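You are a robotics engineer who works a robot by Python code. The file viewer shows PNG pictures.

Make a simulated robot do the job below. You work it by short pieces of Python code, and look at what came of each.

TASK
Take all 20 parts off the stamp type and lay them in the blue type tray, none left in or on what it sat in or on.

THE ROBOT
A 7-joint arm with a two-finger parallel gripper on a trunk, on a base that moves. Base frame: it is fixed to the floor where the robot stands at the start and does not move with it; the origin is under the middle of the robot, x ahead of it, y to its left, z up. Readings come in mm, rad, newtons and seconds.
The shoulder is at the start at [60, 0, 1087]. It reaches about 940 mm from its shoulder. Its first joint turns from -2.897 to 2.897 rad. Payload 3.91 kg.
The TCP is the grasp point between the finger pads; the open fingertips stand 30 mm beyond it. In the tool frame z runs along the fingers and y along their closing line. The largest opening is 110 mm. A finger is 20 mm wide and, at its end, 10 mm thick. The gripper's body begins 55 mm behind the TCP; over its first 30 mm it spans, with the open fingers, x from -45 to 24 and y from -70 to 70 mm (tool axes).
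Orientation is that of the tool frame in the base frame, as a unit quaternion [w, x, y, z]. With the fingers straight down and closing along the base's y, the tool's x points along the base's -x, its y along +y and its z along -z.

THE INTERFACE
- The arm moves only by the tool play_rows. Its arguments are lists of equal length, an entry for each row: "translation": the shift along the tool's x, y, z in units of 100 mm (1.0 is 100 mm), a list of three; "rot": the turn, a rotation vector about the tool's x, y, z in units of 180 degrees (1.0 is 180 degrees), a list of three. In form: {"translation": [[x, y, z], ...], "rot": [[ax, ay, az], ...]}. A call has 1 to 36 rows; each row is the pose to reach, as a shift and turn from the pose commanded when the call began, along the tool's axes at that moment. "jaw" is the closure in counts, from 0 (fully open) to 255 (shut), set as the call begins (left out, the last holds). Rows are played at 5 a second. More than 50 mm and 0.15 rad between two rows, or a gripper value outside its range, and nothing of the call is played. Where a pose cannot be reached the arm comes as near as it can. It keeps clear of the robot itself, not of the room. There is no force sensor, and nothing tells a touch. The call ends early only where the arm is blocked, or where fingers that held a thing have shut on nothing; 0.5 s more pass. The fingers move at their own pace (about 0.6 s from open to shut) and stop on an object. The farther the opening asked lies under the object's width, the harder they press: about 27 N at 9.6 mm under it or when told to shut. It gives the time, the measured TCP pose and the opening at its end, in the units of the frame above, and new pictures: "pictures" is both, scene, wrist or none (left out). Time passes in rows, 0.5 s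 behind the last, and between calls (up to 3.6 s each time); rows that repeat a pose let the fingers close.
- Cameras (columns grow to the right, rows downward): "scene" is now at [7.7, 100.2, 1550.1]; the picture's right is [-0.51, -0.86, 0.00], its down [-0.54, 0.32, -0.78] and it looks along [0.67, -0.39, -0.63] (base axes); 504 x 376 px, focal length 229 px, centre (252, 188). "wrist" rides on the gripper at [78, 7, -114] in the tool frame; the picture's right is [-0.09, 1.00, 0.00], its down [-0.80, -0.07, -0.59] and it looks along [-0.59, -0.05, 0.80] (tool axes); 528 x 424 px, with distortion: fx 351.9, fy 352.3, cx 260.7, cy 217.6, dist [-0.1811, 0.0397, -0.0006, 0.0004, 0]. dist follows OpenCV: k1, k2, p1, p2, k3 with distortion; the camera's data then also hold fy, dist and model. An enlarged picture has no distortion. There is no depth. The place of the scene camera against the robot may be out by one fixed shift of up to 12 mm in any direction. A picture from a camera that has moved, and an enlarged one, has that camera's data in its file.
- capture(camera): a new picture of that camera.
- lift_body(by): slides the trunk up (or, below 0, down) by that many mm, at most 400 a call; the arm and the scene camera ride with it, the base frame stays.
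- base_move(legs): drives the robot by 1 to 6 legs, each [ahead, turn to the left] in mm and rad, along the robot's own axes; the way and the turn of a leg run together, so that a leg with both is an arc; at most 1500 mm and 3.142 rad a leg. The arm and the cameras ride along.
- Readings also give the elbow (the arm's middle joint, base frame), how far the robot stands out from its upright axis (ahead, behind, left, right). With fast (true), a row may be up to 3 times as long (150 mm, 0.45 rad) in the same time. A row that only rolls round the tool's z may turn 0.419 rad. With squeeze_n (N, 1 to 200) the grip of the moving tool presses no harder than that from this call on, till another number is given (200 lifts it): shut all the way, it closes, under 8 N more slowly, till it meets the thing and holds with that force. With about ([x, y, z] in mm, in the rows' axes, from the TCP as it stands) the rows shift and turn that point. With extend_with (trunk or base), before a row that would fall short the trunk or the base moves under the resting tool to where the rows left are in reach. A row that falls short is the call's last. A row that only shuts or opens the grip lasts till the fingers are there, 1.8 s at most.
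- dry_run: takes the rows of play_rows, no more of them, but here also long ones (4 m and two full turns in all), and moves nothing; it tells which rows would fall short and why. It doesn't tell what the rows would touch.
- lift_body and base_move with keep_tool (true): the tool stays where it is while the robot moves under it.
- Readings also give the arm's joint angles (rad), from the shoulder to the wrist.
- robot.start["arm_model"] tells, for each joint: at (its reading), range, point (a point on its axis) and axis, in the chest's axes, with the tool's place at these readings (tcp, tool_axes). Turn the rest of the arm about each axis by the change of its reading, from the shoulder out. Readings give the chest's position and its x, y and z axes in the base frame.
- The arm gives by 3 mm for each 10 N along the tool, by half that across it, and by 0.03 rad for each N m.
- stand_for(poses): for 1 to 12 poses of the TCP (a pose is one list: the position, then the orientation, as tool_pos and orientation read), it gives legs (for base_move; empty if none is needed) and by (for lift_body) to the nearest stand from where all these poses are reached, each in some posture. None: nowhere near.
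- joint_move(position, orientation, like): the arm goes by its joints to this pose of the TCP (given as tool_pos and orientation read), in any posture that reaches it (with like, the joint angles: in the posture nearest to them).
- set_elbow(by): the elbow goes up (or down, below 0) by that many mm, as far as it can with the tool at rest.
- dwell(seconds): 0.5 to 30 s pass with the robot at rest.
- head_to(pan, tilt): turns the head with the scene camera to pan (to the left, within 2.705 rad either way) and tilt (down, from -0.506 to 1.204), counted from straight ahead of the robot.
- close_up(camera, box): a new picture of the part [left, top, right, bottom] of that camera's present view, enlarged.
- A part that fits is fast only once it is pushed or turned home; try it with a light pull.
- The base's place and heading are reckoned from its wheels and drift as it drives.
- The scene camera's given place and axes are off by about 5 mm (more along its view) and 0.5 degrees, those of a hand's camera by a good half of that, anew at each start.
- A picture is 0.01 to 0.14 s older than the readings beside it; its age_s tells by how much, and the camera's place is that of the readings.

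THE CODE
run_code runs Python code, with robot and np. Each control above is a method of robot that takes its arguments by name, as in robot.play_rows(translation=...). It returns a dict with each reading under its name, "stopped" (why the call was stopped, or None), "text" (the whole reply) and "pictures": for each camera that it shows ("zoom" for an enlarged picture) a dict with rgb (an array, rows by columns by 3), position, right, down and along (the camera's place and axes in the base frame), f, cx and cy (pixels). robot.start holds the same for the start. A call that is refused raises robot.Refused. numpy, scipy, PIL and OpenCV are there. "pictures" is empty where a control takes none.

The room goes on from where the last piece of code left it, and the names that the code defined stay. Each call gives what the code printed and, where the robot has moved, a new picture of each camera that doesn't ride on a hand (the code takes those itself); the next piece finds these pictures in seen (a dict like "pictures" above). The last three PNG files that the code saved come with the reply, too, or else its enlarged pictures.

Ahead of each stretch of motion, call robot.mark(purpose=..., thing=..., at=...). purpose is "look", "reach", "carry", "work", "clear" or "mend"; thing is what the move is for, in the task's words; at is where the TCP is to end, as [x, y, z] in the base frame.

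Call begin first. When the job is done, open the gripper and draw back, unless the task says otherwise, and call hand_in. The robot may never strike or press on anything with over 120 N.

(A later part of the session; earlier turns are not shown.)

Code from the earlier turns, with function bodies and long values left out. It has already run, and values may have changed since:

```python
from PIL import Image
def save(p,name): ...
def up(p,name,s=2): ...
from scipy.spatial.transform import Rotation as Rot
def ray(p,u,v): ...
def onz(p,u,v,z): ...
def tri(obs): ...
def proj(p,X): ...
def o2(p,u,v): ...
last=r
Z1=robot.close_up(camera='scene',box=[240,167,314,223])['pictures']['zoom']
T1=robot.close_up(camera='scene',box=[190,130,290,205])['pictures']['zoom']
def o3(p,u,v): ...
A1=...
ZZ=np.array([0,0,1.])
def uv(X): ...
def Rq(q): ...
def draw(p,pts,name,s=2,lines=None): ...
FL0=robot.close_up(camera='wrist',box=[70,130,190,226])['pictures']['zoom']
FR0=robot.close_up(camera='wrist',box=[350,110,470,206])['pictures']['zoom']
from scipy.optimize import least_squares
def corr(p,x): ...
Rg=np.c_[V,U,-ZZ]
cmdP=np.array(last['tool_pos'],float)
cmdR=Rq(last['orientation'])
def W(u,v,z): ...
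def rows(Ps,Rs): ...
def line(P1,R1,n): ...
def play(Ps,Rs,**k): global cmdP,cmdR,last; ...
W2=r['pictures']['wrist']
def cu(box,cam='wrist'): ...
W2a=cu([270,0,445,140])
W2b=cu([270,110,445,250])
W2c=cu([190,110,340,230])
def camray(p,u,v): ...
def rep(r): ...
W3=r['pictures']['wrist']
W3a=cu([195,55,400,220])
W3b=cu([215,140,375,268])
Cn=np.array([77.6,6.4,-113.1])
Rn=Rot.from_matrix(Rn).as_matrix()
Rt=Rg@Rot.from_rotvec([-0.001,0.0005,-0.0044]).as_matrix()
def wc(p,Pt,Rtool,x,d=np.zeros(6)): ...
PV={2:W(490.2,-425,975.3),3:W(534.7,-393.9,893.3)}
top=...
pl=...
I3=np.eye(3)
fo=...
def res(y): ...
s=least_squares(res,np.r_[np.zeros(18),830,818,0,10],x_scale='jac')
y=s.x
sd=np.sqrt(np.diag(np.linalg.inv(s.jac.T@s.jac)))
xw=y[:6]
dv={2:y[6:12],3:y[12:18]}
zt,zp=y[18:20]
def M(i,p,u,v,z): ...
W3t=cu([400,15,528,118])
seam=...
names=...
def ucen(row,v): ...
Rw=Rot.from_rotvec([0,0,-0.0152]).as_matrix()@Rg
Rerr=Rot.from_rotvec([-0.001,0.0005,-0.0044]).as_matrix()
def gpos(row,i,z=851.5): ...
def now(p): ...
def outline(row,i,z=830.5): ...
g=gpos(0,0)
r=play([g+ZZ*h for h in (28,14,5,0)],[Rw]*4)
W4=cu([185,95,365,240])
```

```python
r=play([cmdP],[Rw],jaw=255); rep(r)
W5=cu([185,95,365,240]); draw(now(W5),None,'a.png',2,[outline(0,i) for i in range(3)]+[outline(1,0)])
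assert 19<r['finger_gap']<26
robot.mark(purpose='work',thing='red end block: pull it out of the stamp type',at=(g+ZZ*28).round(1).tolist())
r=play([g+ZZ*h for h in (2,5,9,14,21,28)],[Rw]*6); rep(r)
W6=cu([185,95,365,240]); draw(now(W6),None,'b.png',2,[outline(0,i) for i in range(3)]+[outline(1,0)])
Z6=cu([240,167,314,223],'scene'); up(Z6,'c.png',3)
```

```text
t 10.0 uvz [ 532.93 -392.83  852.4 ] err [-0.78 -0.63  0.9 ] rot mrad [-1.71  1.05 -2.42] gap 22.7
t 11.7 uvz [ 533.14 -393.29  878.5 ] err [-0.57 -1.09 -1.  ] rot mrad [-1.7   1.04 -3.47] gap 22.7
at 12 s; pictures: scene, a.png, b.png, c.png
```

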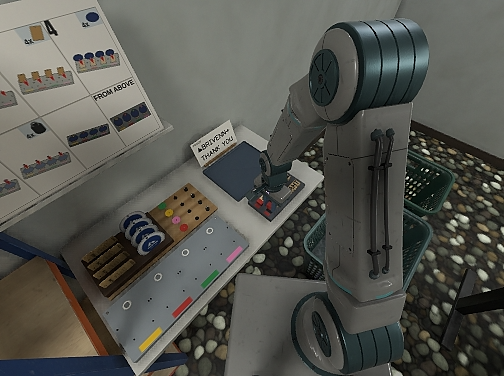

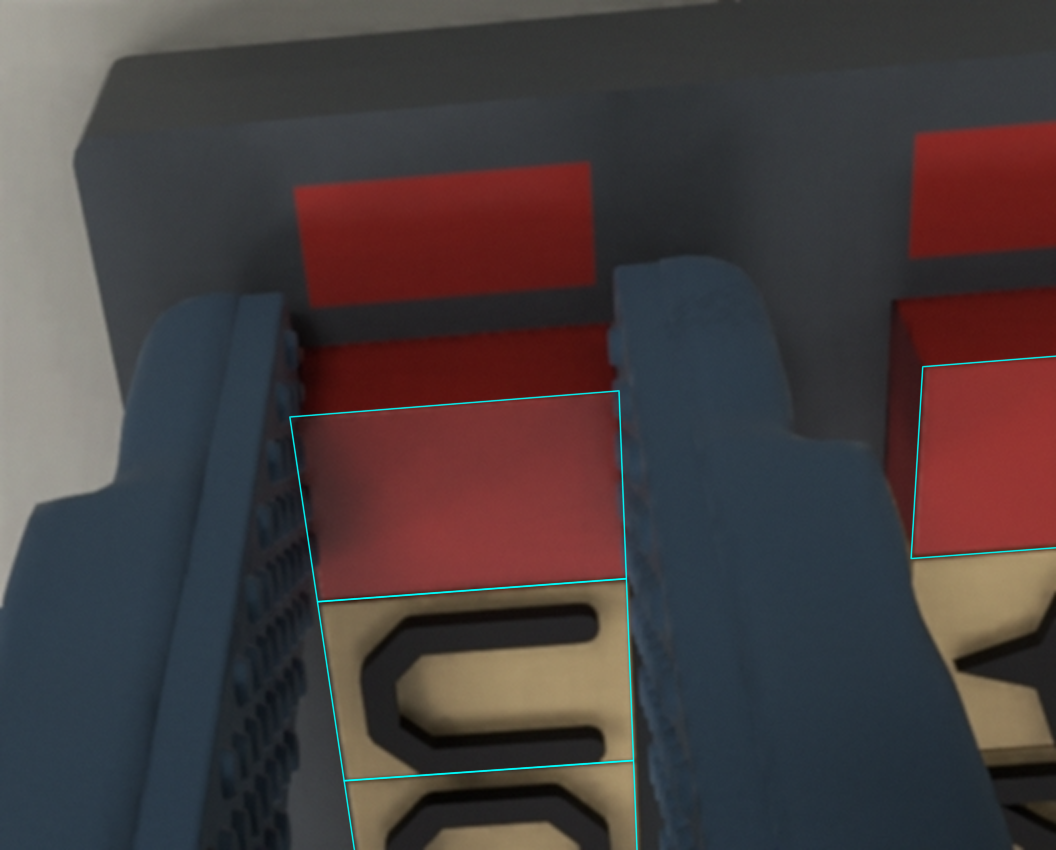

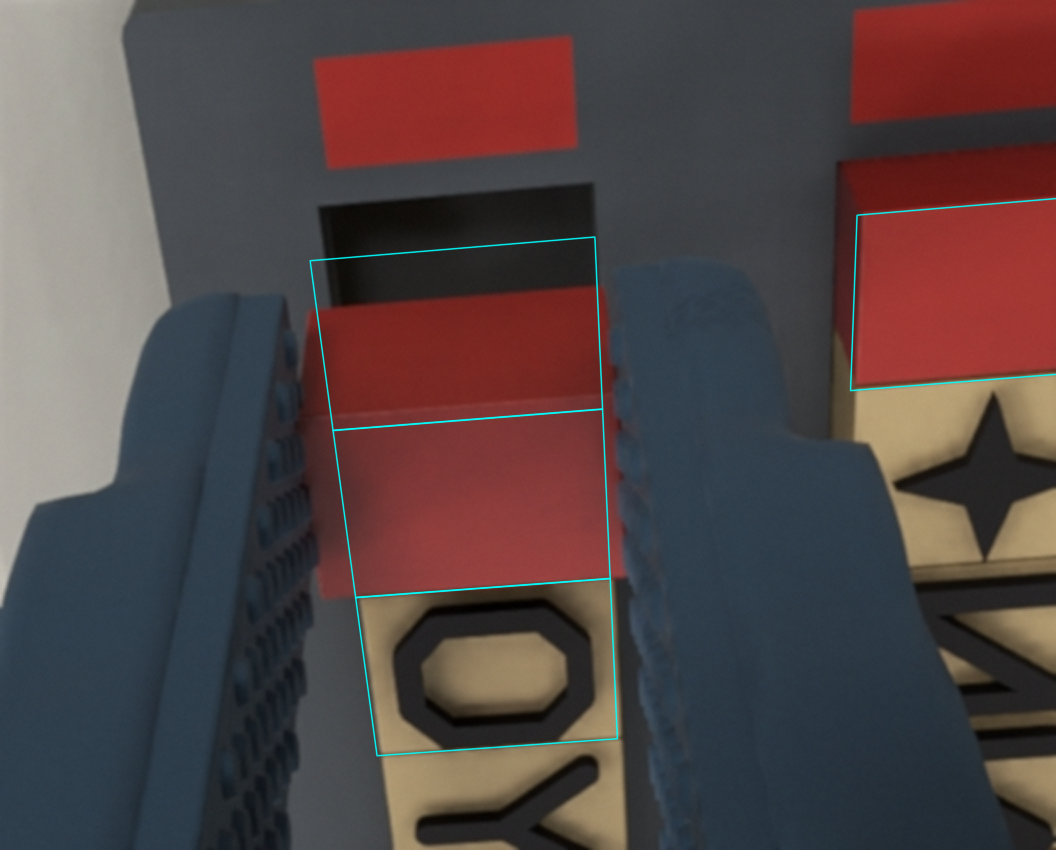

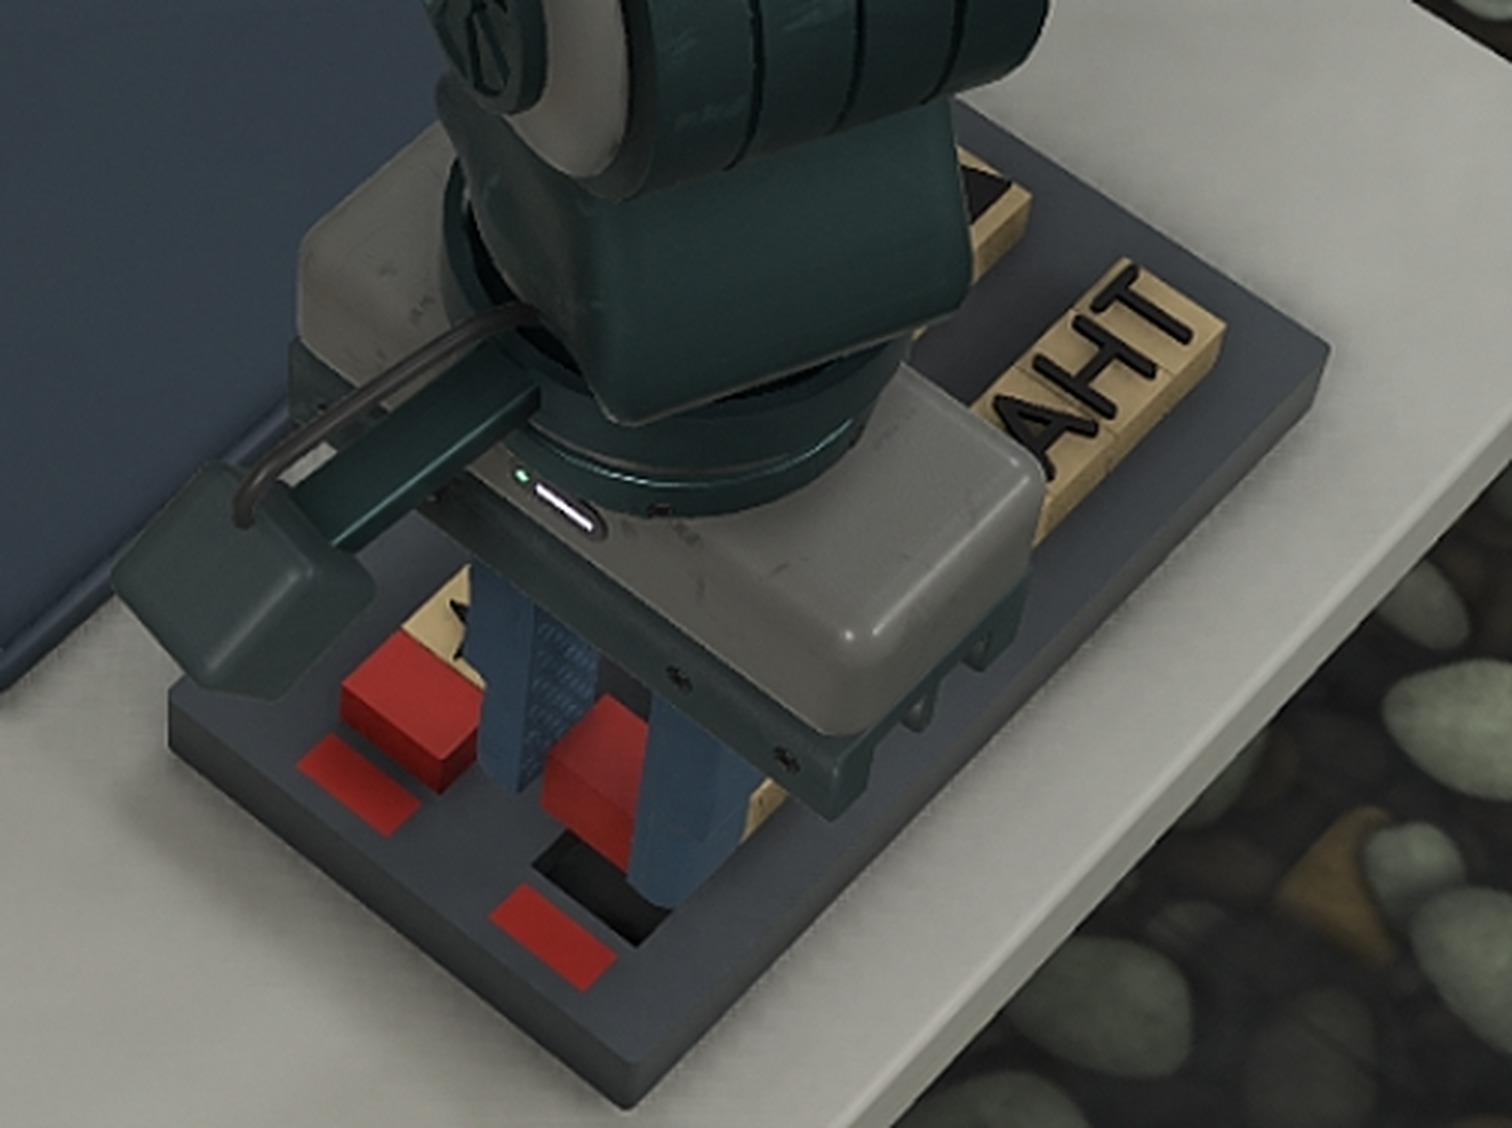

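```python
c6=now(W6)
for z in (857.5,858.5): print('top',uv(onz(*o2(c6,450,406),z)))
for h in (16,18,19,20,22): print(h,uv(onz(*o2(c6,311,310),858-h)),uv(onz(*o2(c6,603,286),858-h)))
k3={'r1':(591.5,-388.8),'r2':(567.6,-388.5),'r3':(567.4,-404.6),'r4':(591.5,-404.9),'s1':(545.75,-388.2),'s2':(521.8,-387.95),'s3':(521.6,-404.05),'s4':(545.6,-404.4),'e1':(589.8,-561.8),'e2':(565.8,-561.55),'f2':(519.9,-560.95),'f1':(543.9,-561.2)}
def res(x):
    p=corr(Z1,x); return np.r_[np.concatenate([proj(p,W(*k3[k],830.5))[0]-np.array(o3(Z1,*A1[k])[1:]) for k in k3])/0.5,x[:3]/10,x[3:]/0.01]
s=least_squares(res,np.zeros(6),x_scale='jac'); xs=s.x; print(xs[:3],xs[3:]*1e3,s.cost)
Z1c=corr(Z1,xs);T1c=corr(T1,xs)
for k in ('t1','t2','t3'): print(k,uv(onz(*o3(Z1c,*A1[k]),818.5)),[uv(onz(*o3(Z1c,*A1['b'+k[1]]),z)) for z in (800.5,798.5)])
for z in (806,810):
    print([uv(onz(*o2(T1c,u,v),z)) for u,v in [(139,417),(487,701),(893,340),(544,118)]])
print('card',uv(onz(*o2(T1c,158,372),799)),uv(onz(*o2(T1c,461,150),799)),uv(onz(*o2(T1c,117,373),802)))
print('wrist plate',M(3,W3a,800,221,818.5),[M(3,W3a,790,157,z) for z in (802.5,800.5,798.5)])
up(W3t,'a.png')
Tz=cu([225,133,265,163],'scene'); up(Tz,'b.png')
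Tz2=cu([200,158,255,204],'scene'); up(Tz2,'c.png')
```

```text
top [ 533.45 -388.8   857.5 ]
top [ 533.5  -388.28  858.5 ]
16 [ 522.57 -387.27  842.  ] [ 545.75 -387.52  842.  ]
18 [ 522.34 -388.17  840.  ] [ 545.84 -388.43  840.  ]
19 [ 522.23 -388.63  839.  ] [ 545.88 -388.88  839.  ]
20 [ 522.11 -389.08  838.  ] [ 545.92 -389.33  838.  ]
22 [ 521.88 -389.98  836.  ] [ 546.01 -390.24  836.  ]
[-5.82 -9.39 -1.81] [-5.76  2.15  7.14] 9.868483894483695
t1 [ 618.39 -371.57  818.5 ] [array([ 617.83, -371.3 ,  800.5 ]), array([ 618.67, -372.17,  798.5 ])]
t2 [ 508.31 -370.64  818.5 ] [array([ 507.53, -370.41,  800.5 ]), array([ 508.08, -371.27,  798.5 ])]
t3 [ 505.58 -578.61  818.5 ] [array([ 505.05, -577.63,  800.5 ]), array([ 505.59, -579.06,  798.5 ])]
[array([ 855.84, -361.87,  806.  ]), array([ 654.58, -358.59,  806.  ]), array([ 652.57, -600.86,  806.  ]), array([ 852.42, -599.82,  806.  ])]
[array([ 852.82, -360.17,  810.  ]), array([ 652.67, -356.91,  810.  ]), array([ 650.67, -597.85,  810.  ]), array([ 849.42, -596.81,  810.  ])]
card [ 873.71 -386.21  799.  ] [ 871.4  -564.95  799.  ] [ 883.71 -373.04  802.  ]
wrist plate [ 555.94 -370.4   818.5 ] [array([ 556.74, -369.94,  802.5 ]), array([ 556.92, -370.41,  800.5 ]), array([ 557.1 , -370.89,  798.5 ])]
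at 12 s; pictures: a.png, b.png, c.png
```

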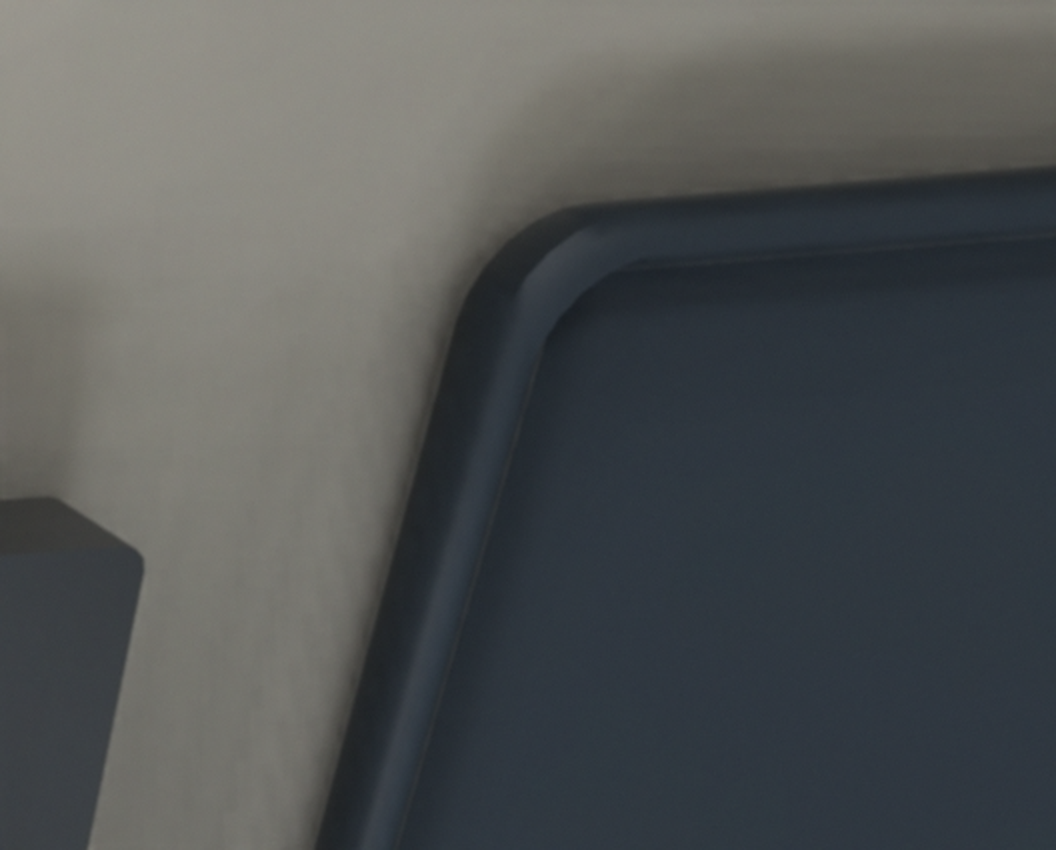

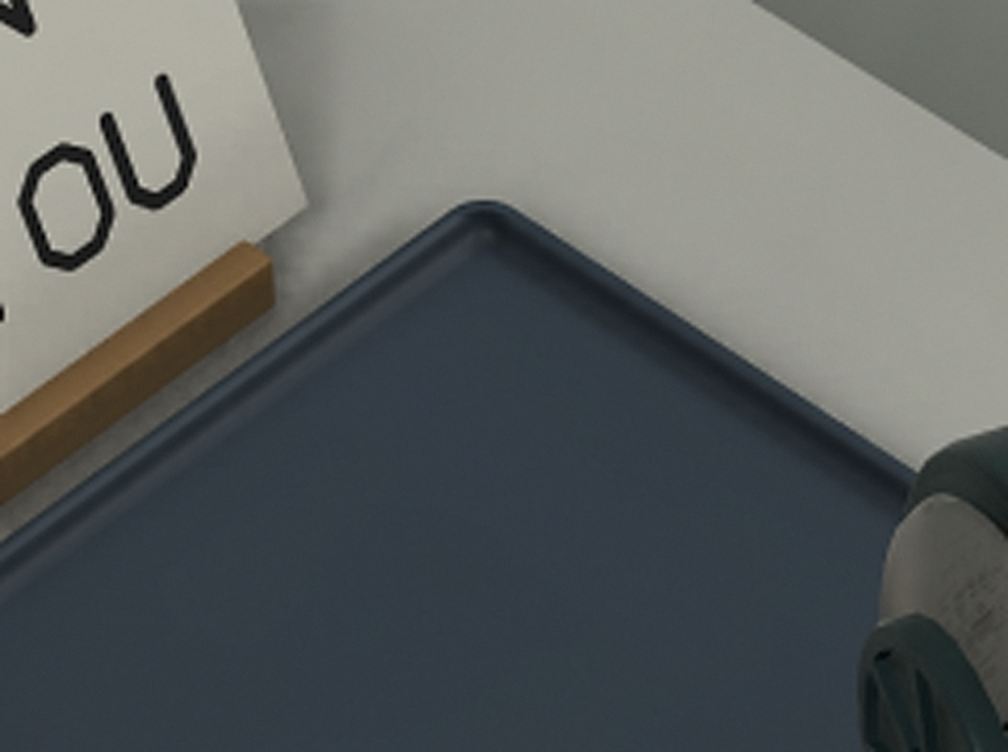

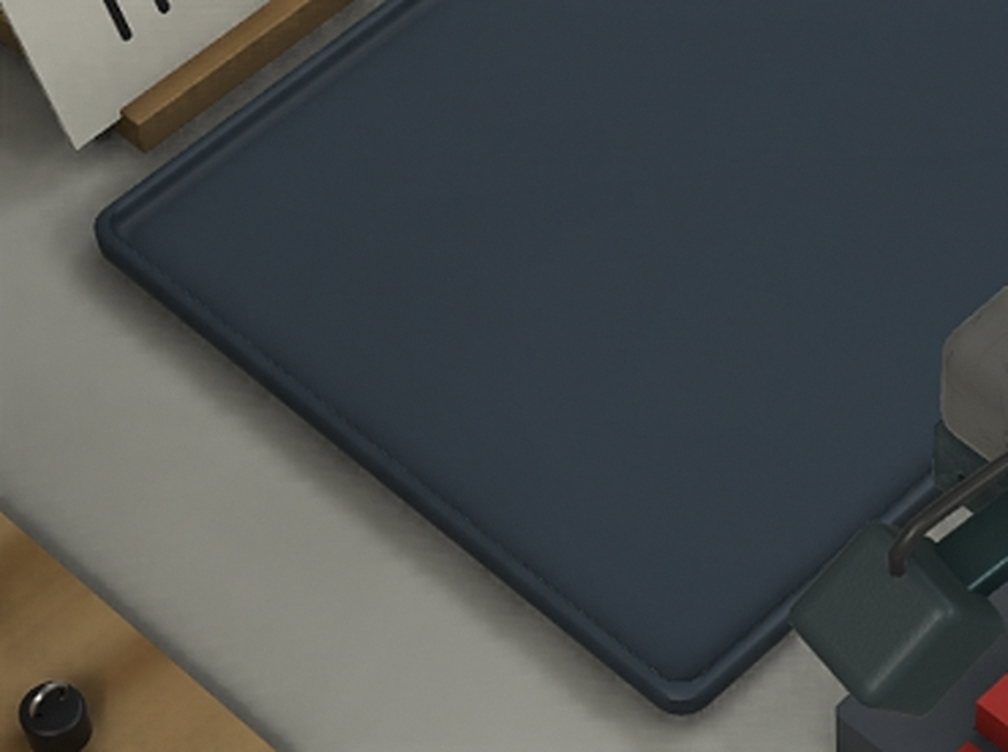

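```python
def arc(A,B,ztop,zA,zB,v0=4,v1=4,acc=11,vmax=46):
    # straight up to zA, rounded over at ztop, straight down from zB
    h=(B-A)*[1,1,0];D=np.linalg.norm(h);e=h/D;rr=min(45,D/2);t=np.linspace(0,1,30)[:,None]
    bz=lambda a,b,c:(1-t)**2*np.array(a)+2*t*(1-t)*np.array(b)+t*t*np.array(c)
    zA=max(zA,A[2]+.01)
    C=np.vstack([[0,A[2]],bz([0,zA],[0,ztop],[rr,ztop]),bz([D-rr,ztop],[D,ztop],[D,zB]),[D,B[2]]])
    L=np.r_[0,np.cumsum(np.linalg.norm(np.diff(C,axis=0),axis=1))]
    s=np.linspace(0,L[-1],1500);v=np.minimum(vmax,np.minimum(np.sqrt(v0**2+2*acc*s),np.sqrt(v1**2+2*acc*(L[-1]-s))))
    T=np.r_[0,np.cumsum(np.diff(s)/(0.5*(v[1:]+v[:-1])))];n=int(np.ceil(T[-1]))
    si=np.interp(np.arange(1,n+1)/n*T[-1],T,s)
    return [A*[1,1,0]+e*np.interp(k,L,C[:,0])+ZZ*np.interp(k,L,C[:,1]) for k in si]
slots={}
for i in range(7): slots[0,i]=(780,i)
for i in range(7,10): slots[0,i]=(734,i-3)
for i in range(4): slots[1,i]=(734,i)
for i in range(4,10): slots[1,i]=(688,i-3)
def ppos(row,i,z=843.3):
    u,c=slots[row,i];w=seam[row][i]-seam[row][i+1];v=-388-30*c+12-w/2
    return W(u+0.0108*(v+388),v,z)
p=ppos(0,0);Ps=arc(cmdP,p,897,882,866,v0=1,v1=0.5,acc=9);print(np.array([uv(q) for q in Ps]))
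robot.mark(purpose='carry',thing='red end block to the blue type tray',at=p.round(1).tolist())
r=play(Ps,[Rw]*len(Ps));rep(r)
W7=cu([185,95,365,240]); up(W7,'a.png')
up(cu([190,130,290,205],'scene'),'b.png')
```

```text
[[ 534.05 -392.19  884.45]
 [ 543.49 -391.88  892.72]
 [ 564.16 -391.19  896.53]
 [ 593.3  -390.23  897.  ]
 [ 630.5  -389.    897.  ]
 [ 673.69 -387.57  897.  ]
 [ 716.73 -386.14  897.  ]
 [ 753.35 -384.93  895.35]
 [ 776.76 -384.16  880.47]
 [ 780.04 -384.05  860.37]
 [ 780.04 -384.05  847.8 ]
 [ 780.04 -384.05  843.3 ]]
t 14.5 uvz [ 779.31 -383.77  849.7 ] err [-0.74  0.28  6.4 ] rot mrad [-2.75 -0.66 -2.42] gap 22.7
at 15 s; pictures: scene, a.png, b.png
```

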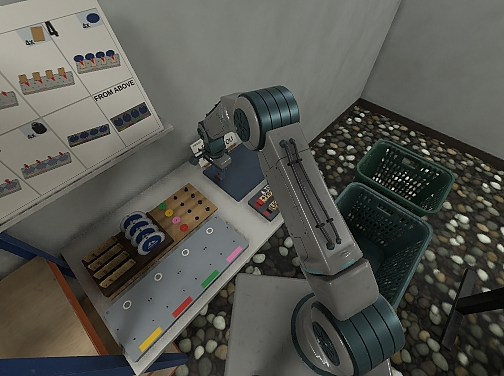

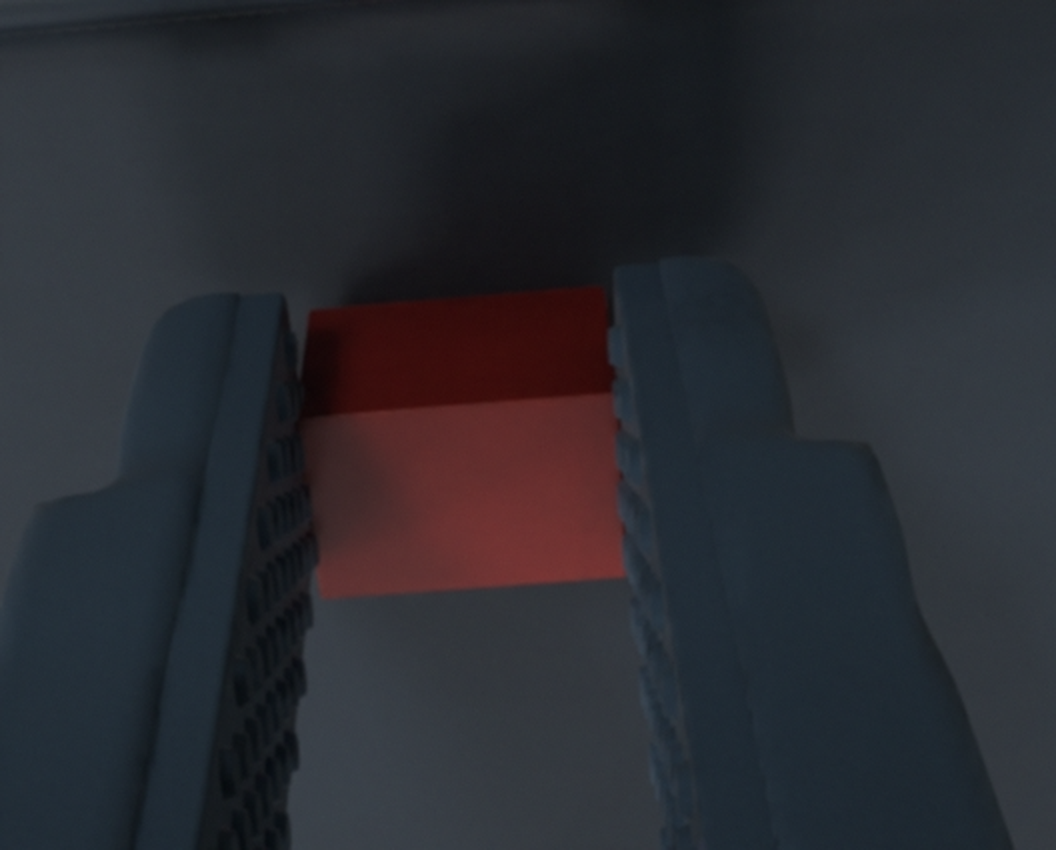

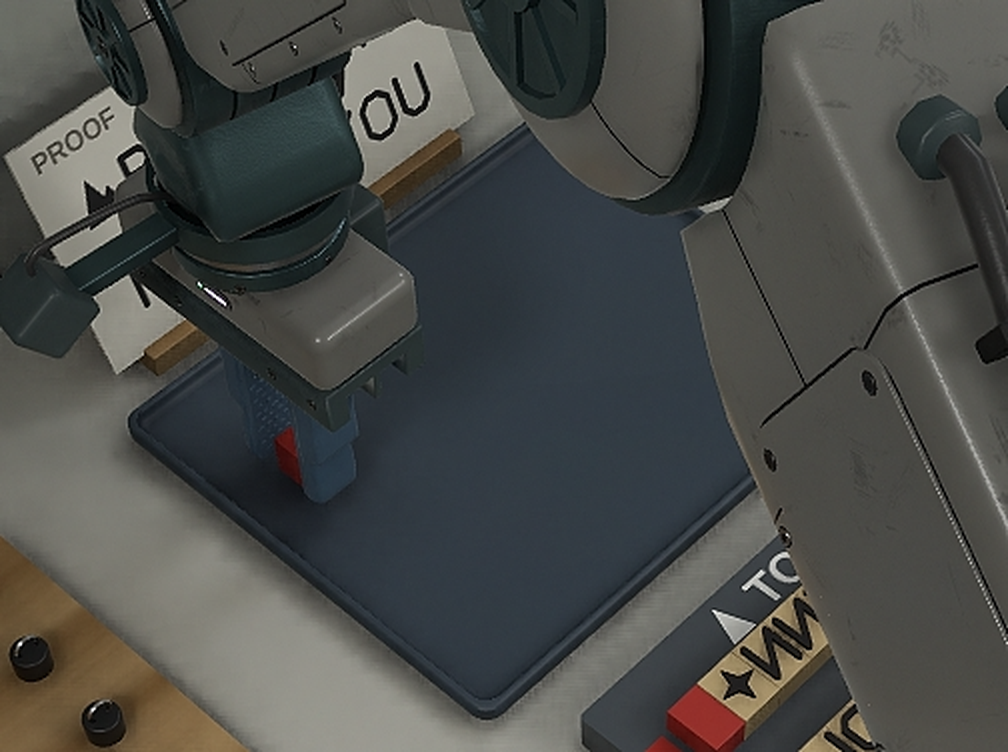

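```python
print(last['text'])
def tcp_from(p): return uv(p['position']-cmdR@Rerr@Cn)
print(tcp_from(W4),tcp_from(W5),tcp_from(W6),tcp_from(W7))
W8=cu([185,95,365,240]); print(tcp_from(W8)); 
def bright(p,k=2.0): q=dict(p); q['rgb']=np.clip(p['rgb'].astype(float)*k,0,255); return q
up(bright(W8),'a.png')
r=robot.capture(camera='wrist');up(r['pictures']['wrist'],'b.png');print(r['text'])
up(bright(cu([200,160,240,190],'scene')),'c.png')
```

```text
time_s: 14.5
tool_pos: [868.3, 25.5, 849.7]
orientation: [0.001, 0.521, 0.853, 0.001]
finger_gap: 22.7
joint angles: [-0.536, 0.965, 0.112, 1.396, -0.131, 0.785, 1.347]
elbow: [602.0, -39.7, 1274.5]
joints allow a turn about the tool's z of: [2.269, -4.887]
trunk travel left (down, up): [-532.0, 78.0]
robot x, y, heading: [219.6, -49.1, -0.443]
stands out: [618.0, 252.0, 423.0, 258.0]
chest position: [215.1, -47.3, 1088.2]
chest axes: [[0.9042, -0.4271, 0.0011], [0.4271, 0.9042, 0.0005], [-0.0012, 0.0, 1.0]]
head pan, tilt: [0.099, 0.949]
[ 532.06 -391.81  851.56] [ 532.64 -391.78  851.46] [ 534.15 -394.27  878.46] [ 780.17 -385.24  848.86]
[ 780.17 -385.24  848.86]
taken
at 15 s; pictures: a.png, b.png, c.png
```

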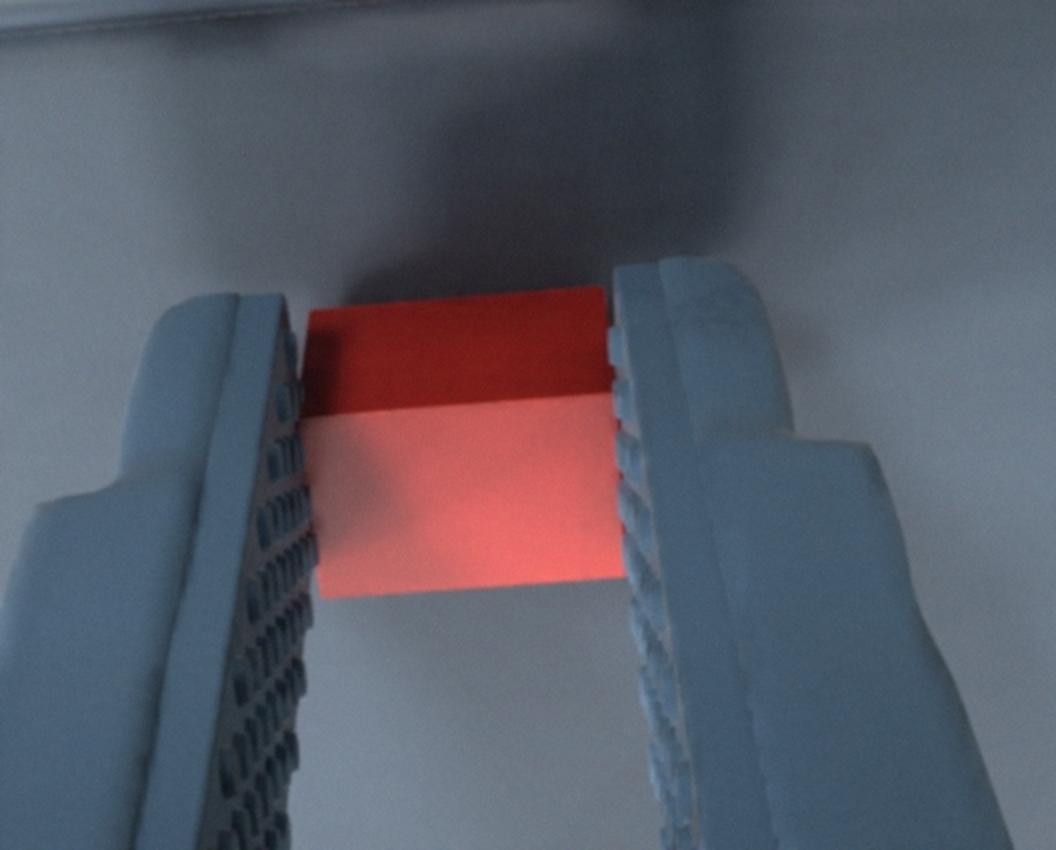

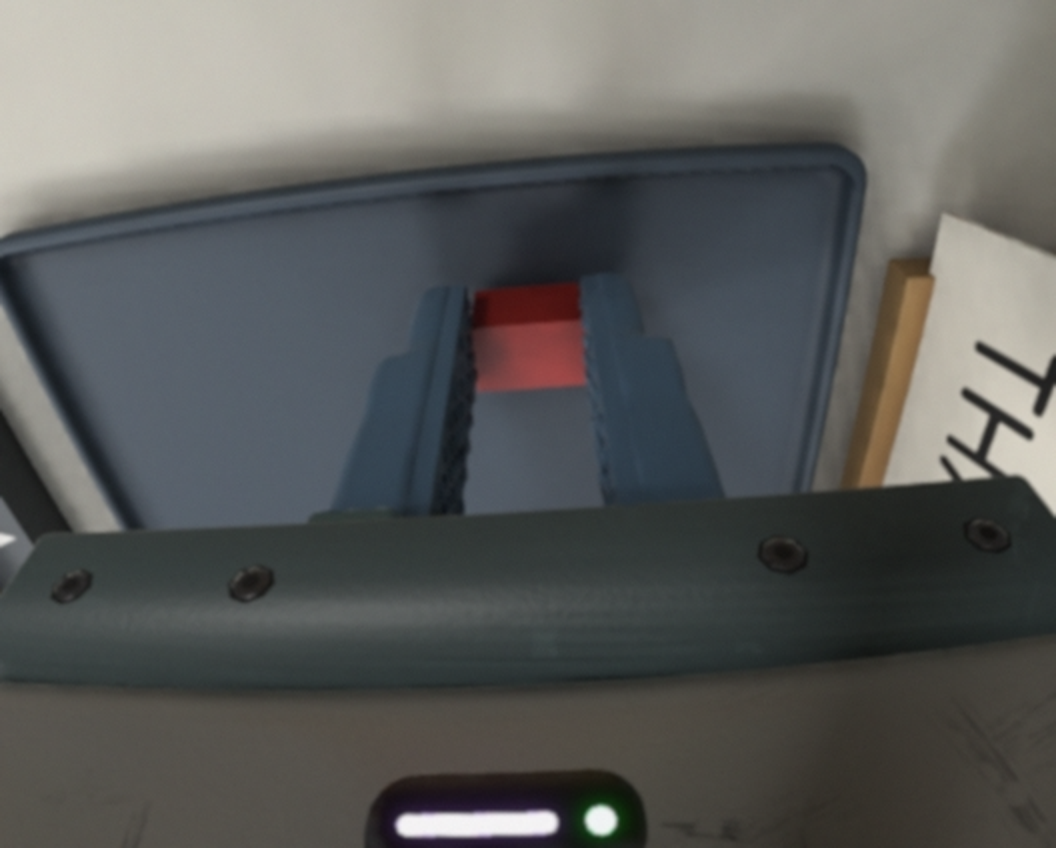

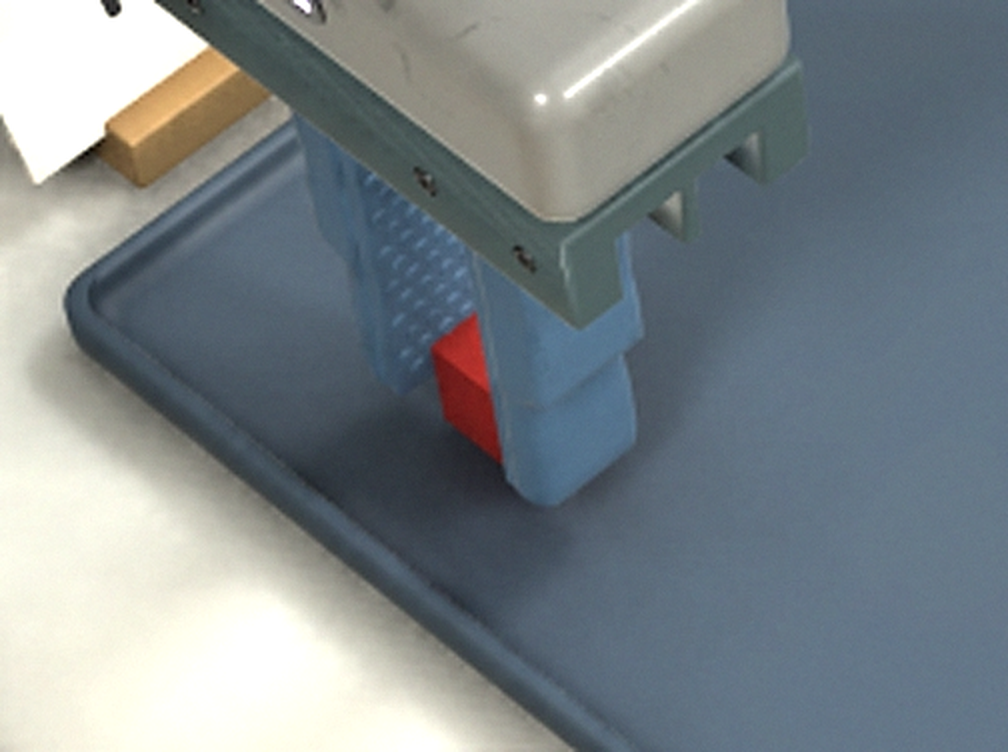

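```python
p=ppos(0,0,849.0)
robot.mark(purpose='clear',thing='red end block in the blue type tray',at=p.round(1).tolist())
r=play([p],[Rw],jaw=180);rep(r);print(r['chest axes'])
W9=cu([185,95,365,240]); up(bright(W9),'a.png'); print(tcp_from(W9))
up(bright(cu([200,160,240,190],'scene')),'b.png')
up(cu([240,167,314,223],'scene'),'c.png')
```

```text
t 15.4 uvz [ 780.45 -384.38  848.2 ] err [ 0.41 -0.33 -0.8 ] rot mrad [-2.75 -0.66 -2.42] gap 31.7
[[0.9042, -0.4271, 0.0001], [0.4271, 0.9042, -0.0001], [0.0, 0.0001, 1.0]]
[ 779.57 -384.02  847.96]
at 15 s; pictures: scene, a.png, b.png, c.png
```

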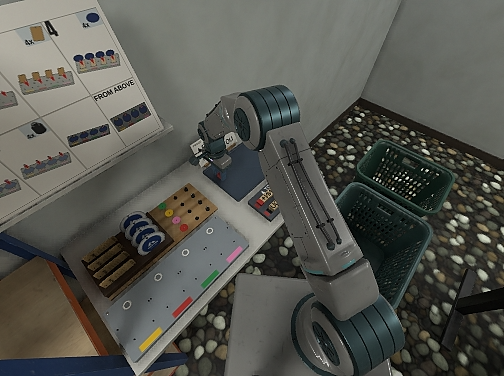

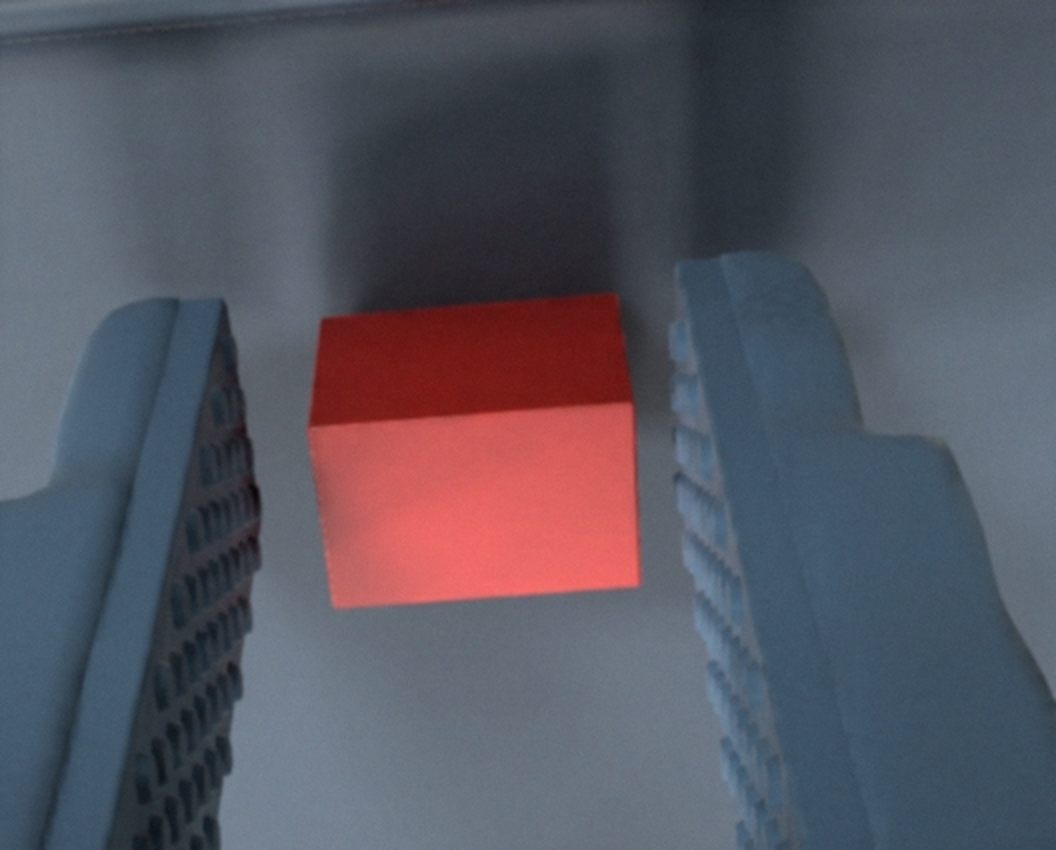

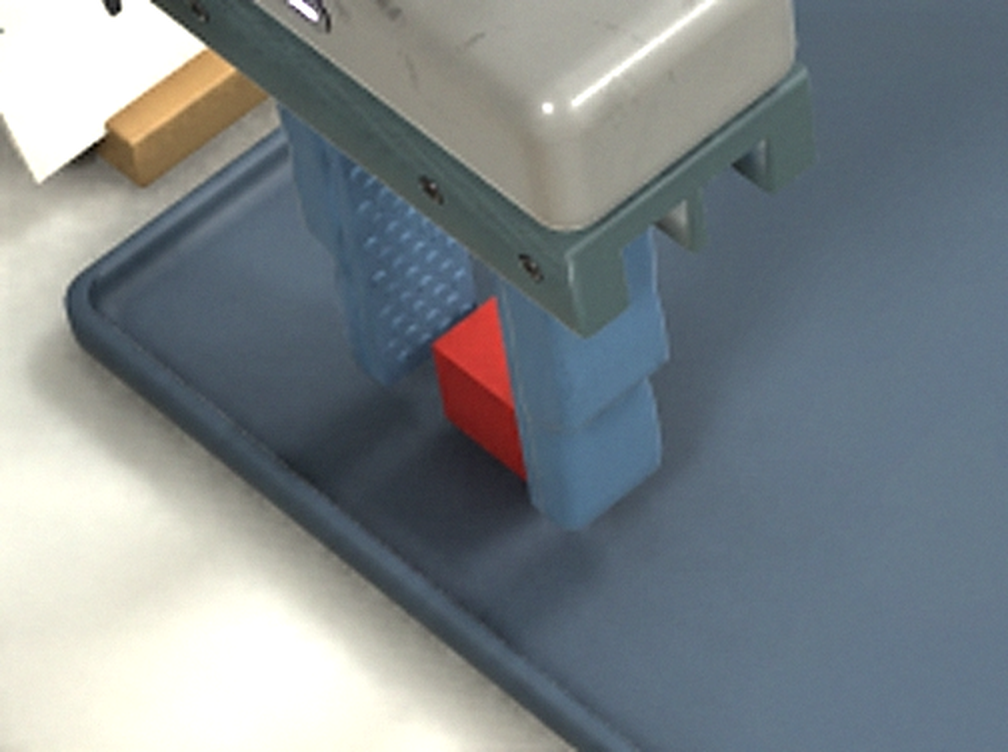

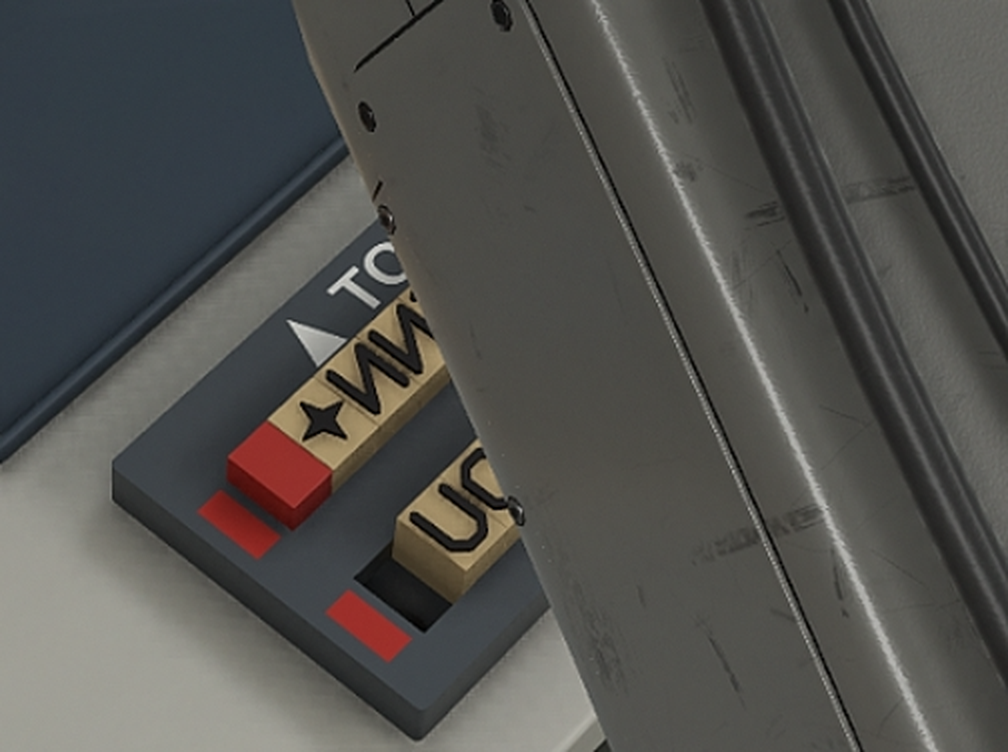

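```python
ZP=848.8
def nm(row,i): return ("%s of the stamp type (%s row)"%(names[row][i] if len(names[row][i])>1 else 'letter '+names[row][i],('near','far')[row]))
def fingerlines():
    Pt=cmdP+W(0.2,0.05,0.3);Rr=cmdR@Rerr;h=Pt[2]-830.5
    return [[Pt+Rr@np.array([-10,s*9,h]),Pt+Rr@np.array([-10,s*18,h])] for s in (-1,1)]
def reach(row,i,z=851.5):
    g=gpos(row,i,z)
    robot.mark(purpose='reach',thing=nm(row,i),at=g.round(1).tolist())
    Ps=arc(cmdP,g,890,864,872,v0=3,v1=1,acc=10)
    r=play(Ps,[Rw]*len(Ps));print('reach',row,i,end=' ');rep(r)
    w=cu([185,95,365,240]);return draw(now(w),None,None,2,[outline(row,i)]+fingerlines())
im=reach(0,1);Image.fromarray(im).save('a.png')
up(cu([190,130,320,227],'scene'),'b.png')
print(np.array([uv(q) for q in arc(cmdP,ppos(0,1,ZP),897,876,872,v0=0.5,v1=0.5,acc=8)]))
```

```text
reach 0 1 t 17.9 uvz [ 533.89 -408.96  850.3 ] err [ 0.38  0.99 -1.2 ] rot mrad [-1.71  1.05 -2.42] gap 31.7
[[ 533.52 -409.95  855.69]
 [ 533.52 -409.95  867.28]
 [ 536.64 -410.01  885.59]
 [ 560.27 -410.49  895.89]
 [ 594.03 -411.16  897.  ]
 [ 635.21 -411.98  897.  ]
 [ 679.47 -412.87  897.  ]
 [ 720.65 -413.69  897.  ]
 [ 754.37 -414.37  895.44]
 [ 776.81 -414.82  883.05]
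 [ 779.71 -414.88  864.58]
 [ 779.71 -414.88  852.99]
 [ 779.71 -414.88  848.8 ]]
at 18 s; pictures: scene, a.png, b.png
```

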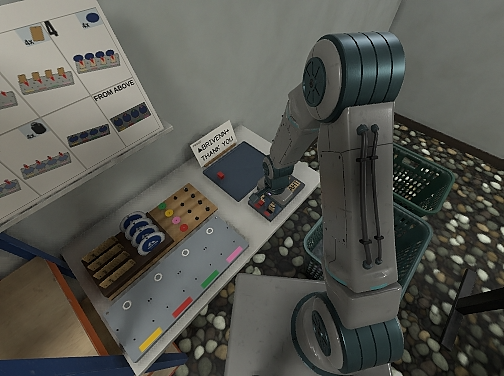

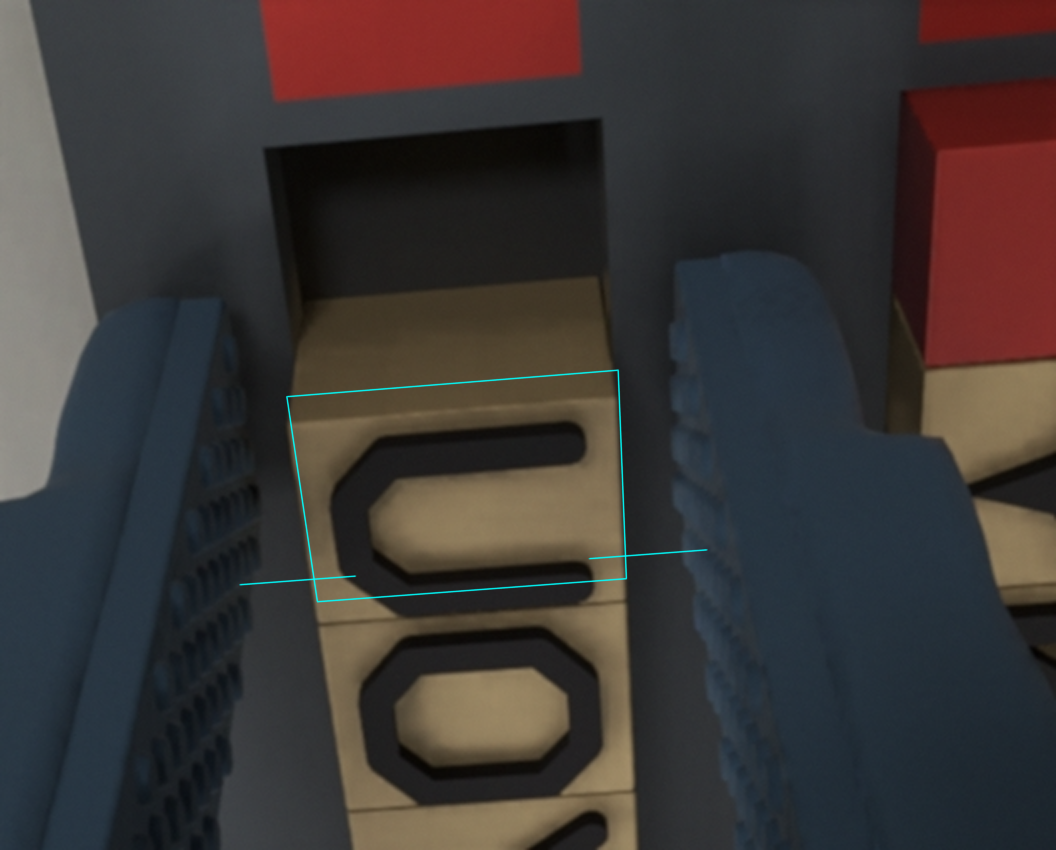

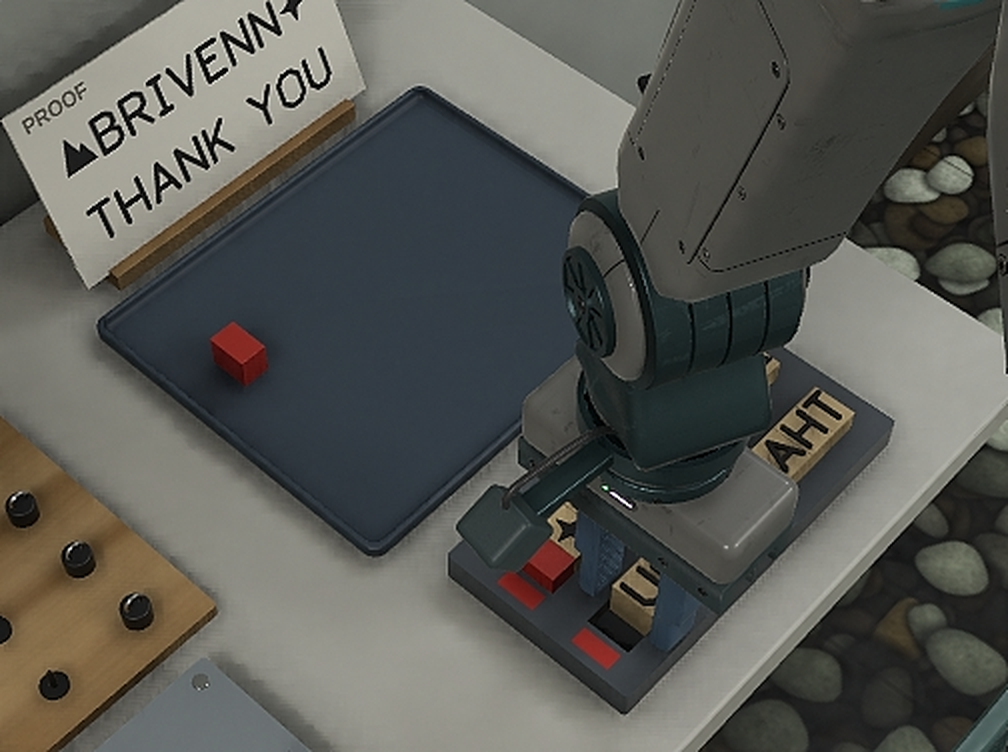

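```python
def carry(row,i):
    g=cmdP.copy()
    r=play([g],[Rw],jaw=255);print(' grip',end=' ');rep(r)
    assert 20<r['finger_gap']<25.5
    p=ppos(row,i,g[2]-2.7)
    robot.mark(purpose='carry',thing=nm(row,i)+' to the blue type tray',at=p.round(1).tolist())
    Ps=[g+ZZ*2.5]+arc(g+ZZ*2.5,p,897,877,873,v0=3,v1=0.3,acc=8)
    r=play(Ps,[Rw]*len(Ps));print(' place',end=' ');rep(r)
    a=cu([150,75,400,275])['rgb']
    assert 20<r['finger_gap']<25.5
    robot.mark(purpose='clear',thing=nm(row,i)+' in the blue type tray',at=p.round(1).tolist())
    r=play([p],[Rw],jaw=179);print(' open',end=' ');rep(r)
    b=cu([150,75,400,275])['rgb']
    return np.clip(np.vstack([a,b])*1.5,0,255).astype(np.uint8)
def cyc(a,b,name,z=852.2):
    i1=carry(*a);i2=reach(*b,z=z)
    h=min(len(i1),len(i2));Image.fromarray(np.hstack([i1[:h],i2[:h]])).save(name)
cyc((0,1),(0,2),'a.png')
up(cu([190,130,320,227],'scene'),'b.png')
```

```text
grip t 18.5 uvz [ 534.16 -408.88  850.4 ] err [ 0.65  1.07 -1.1 ] rot mrad [-2.75 -0.66 -2.42] gap 22.9
 place t 21.8 uvz [ 779.2  -415.17  847.8 ] err [-0.51 -0.29 -1.  ] rot mrad [-2.75 -0.66 -2.42] gap 22.9
 open t 22.4 uvz [ 779.74 -415.23  847.6 ] err [ 0.03 -0.35 -1.2 ] rot mrad [-2.75 -0.66 -2.42] gap 33.1
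reach 0 2 t 25.1 uvz [ 532.66 -429.24  853.2 ] err [-0.65 -0.44  1.  ] rot mrad [-2.75 -0.66 -2.42] gap 33.1
at 25 s; pictures: scene, a.png, b.png
```

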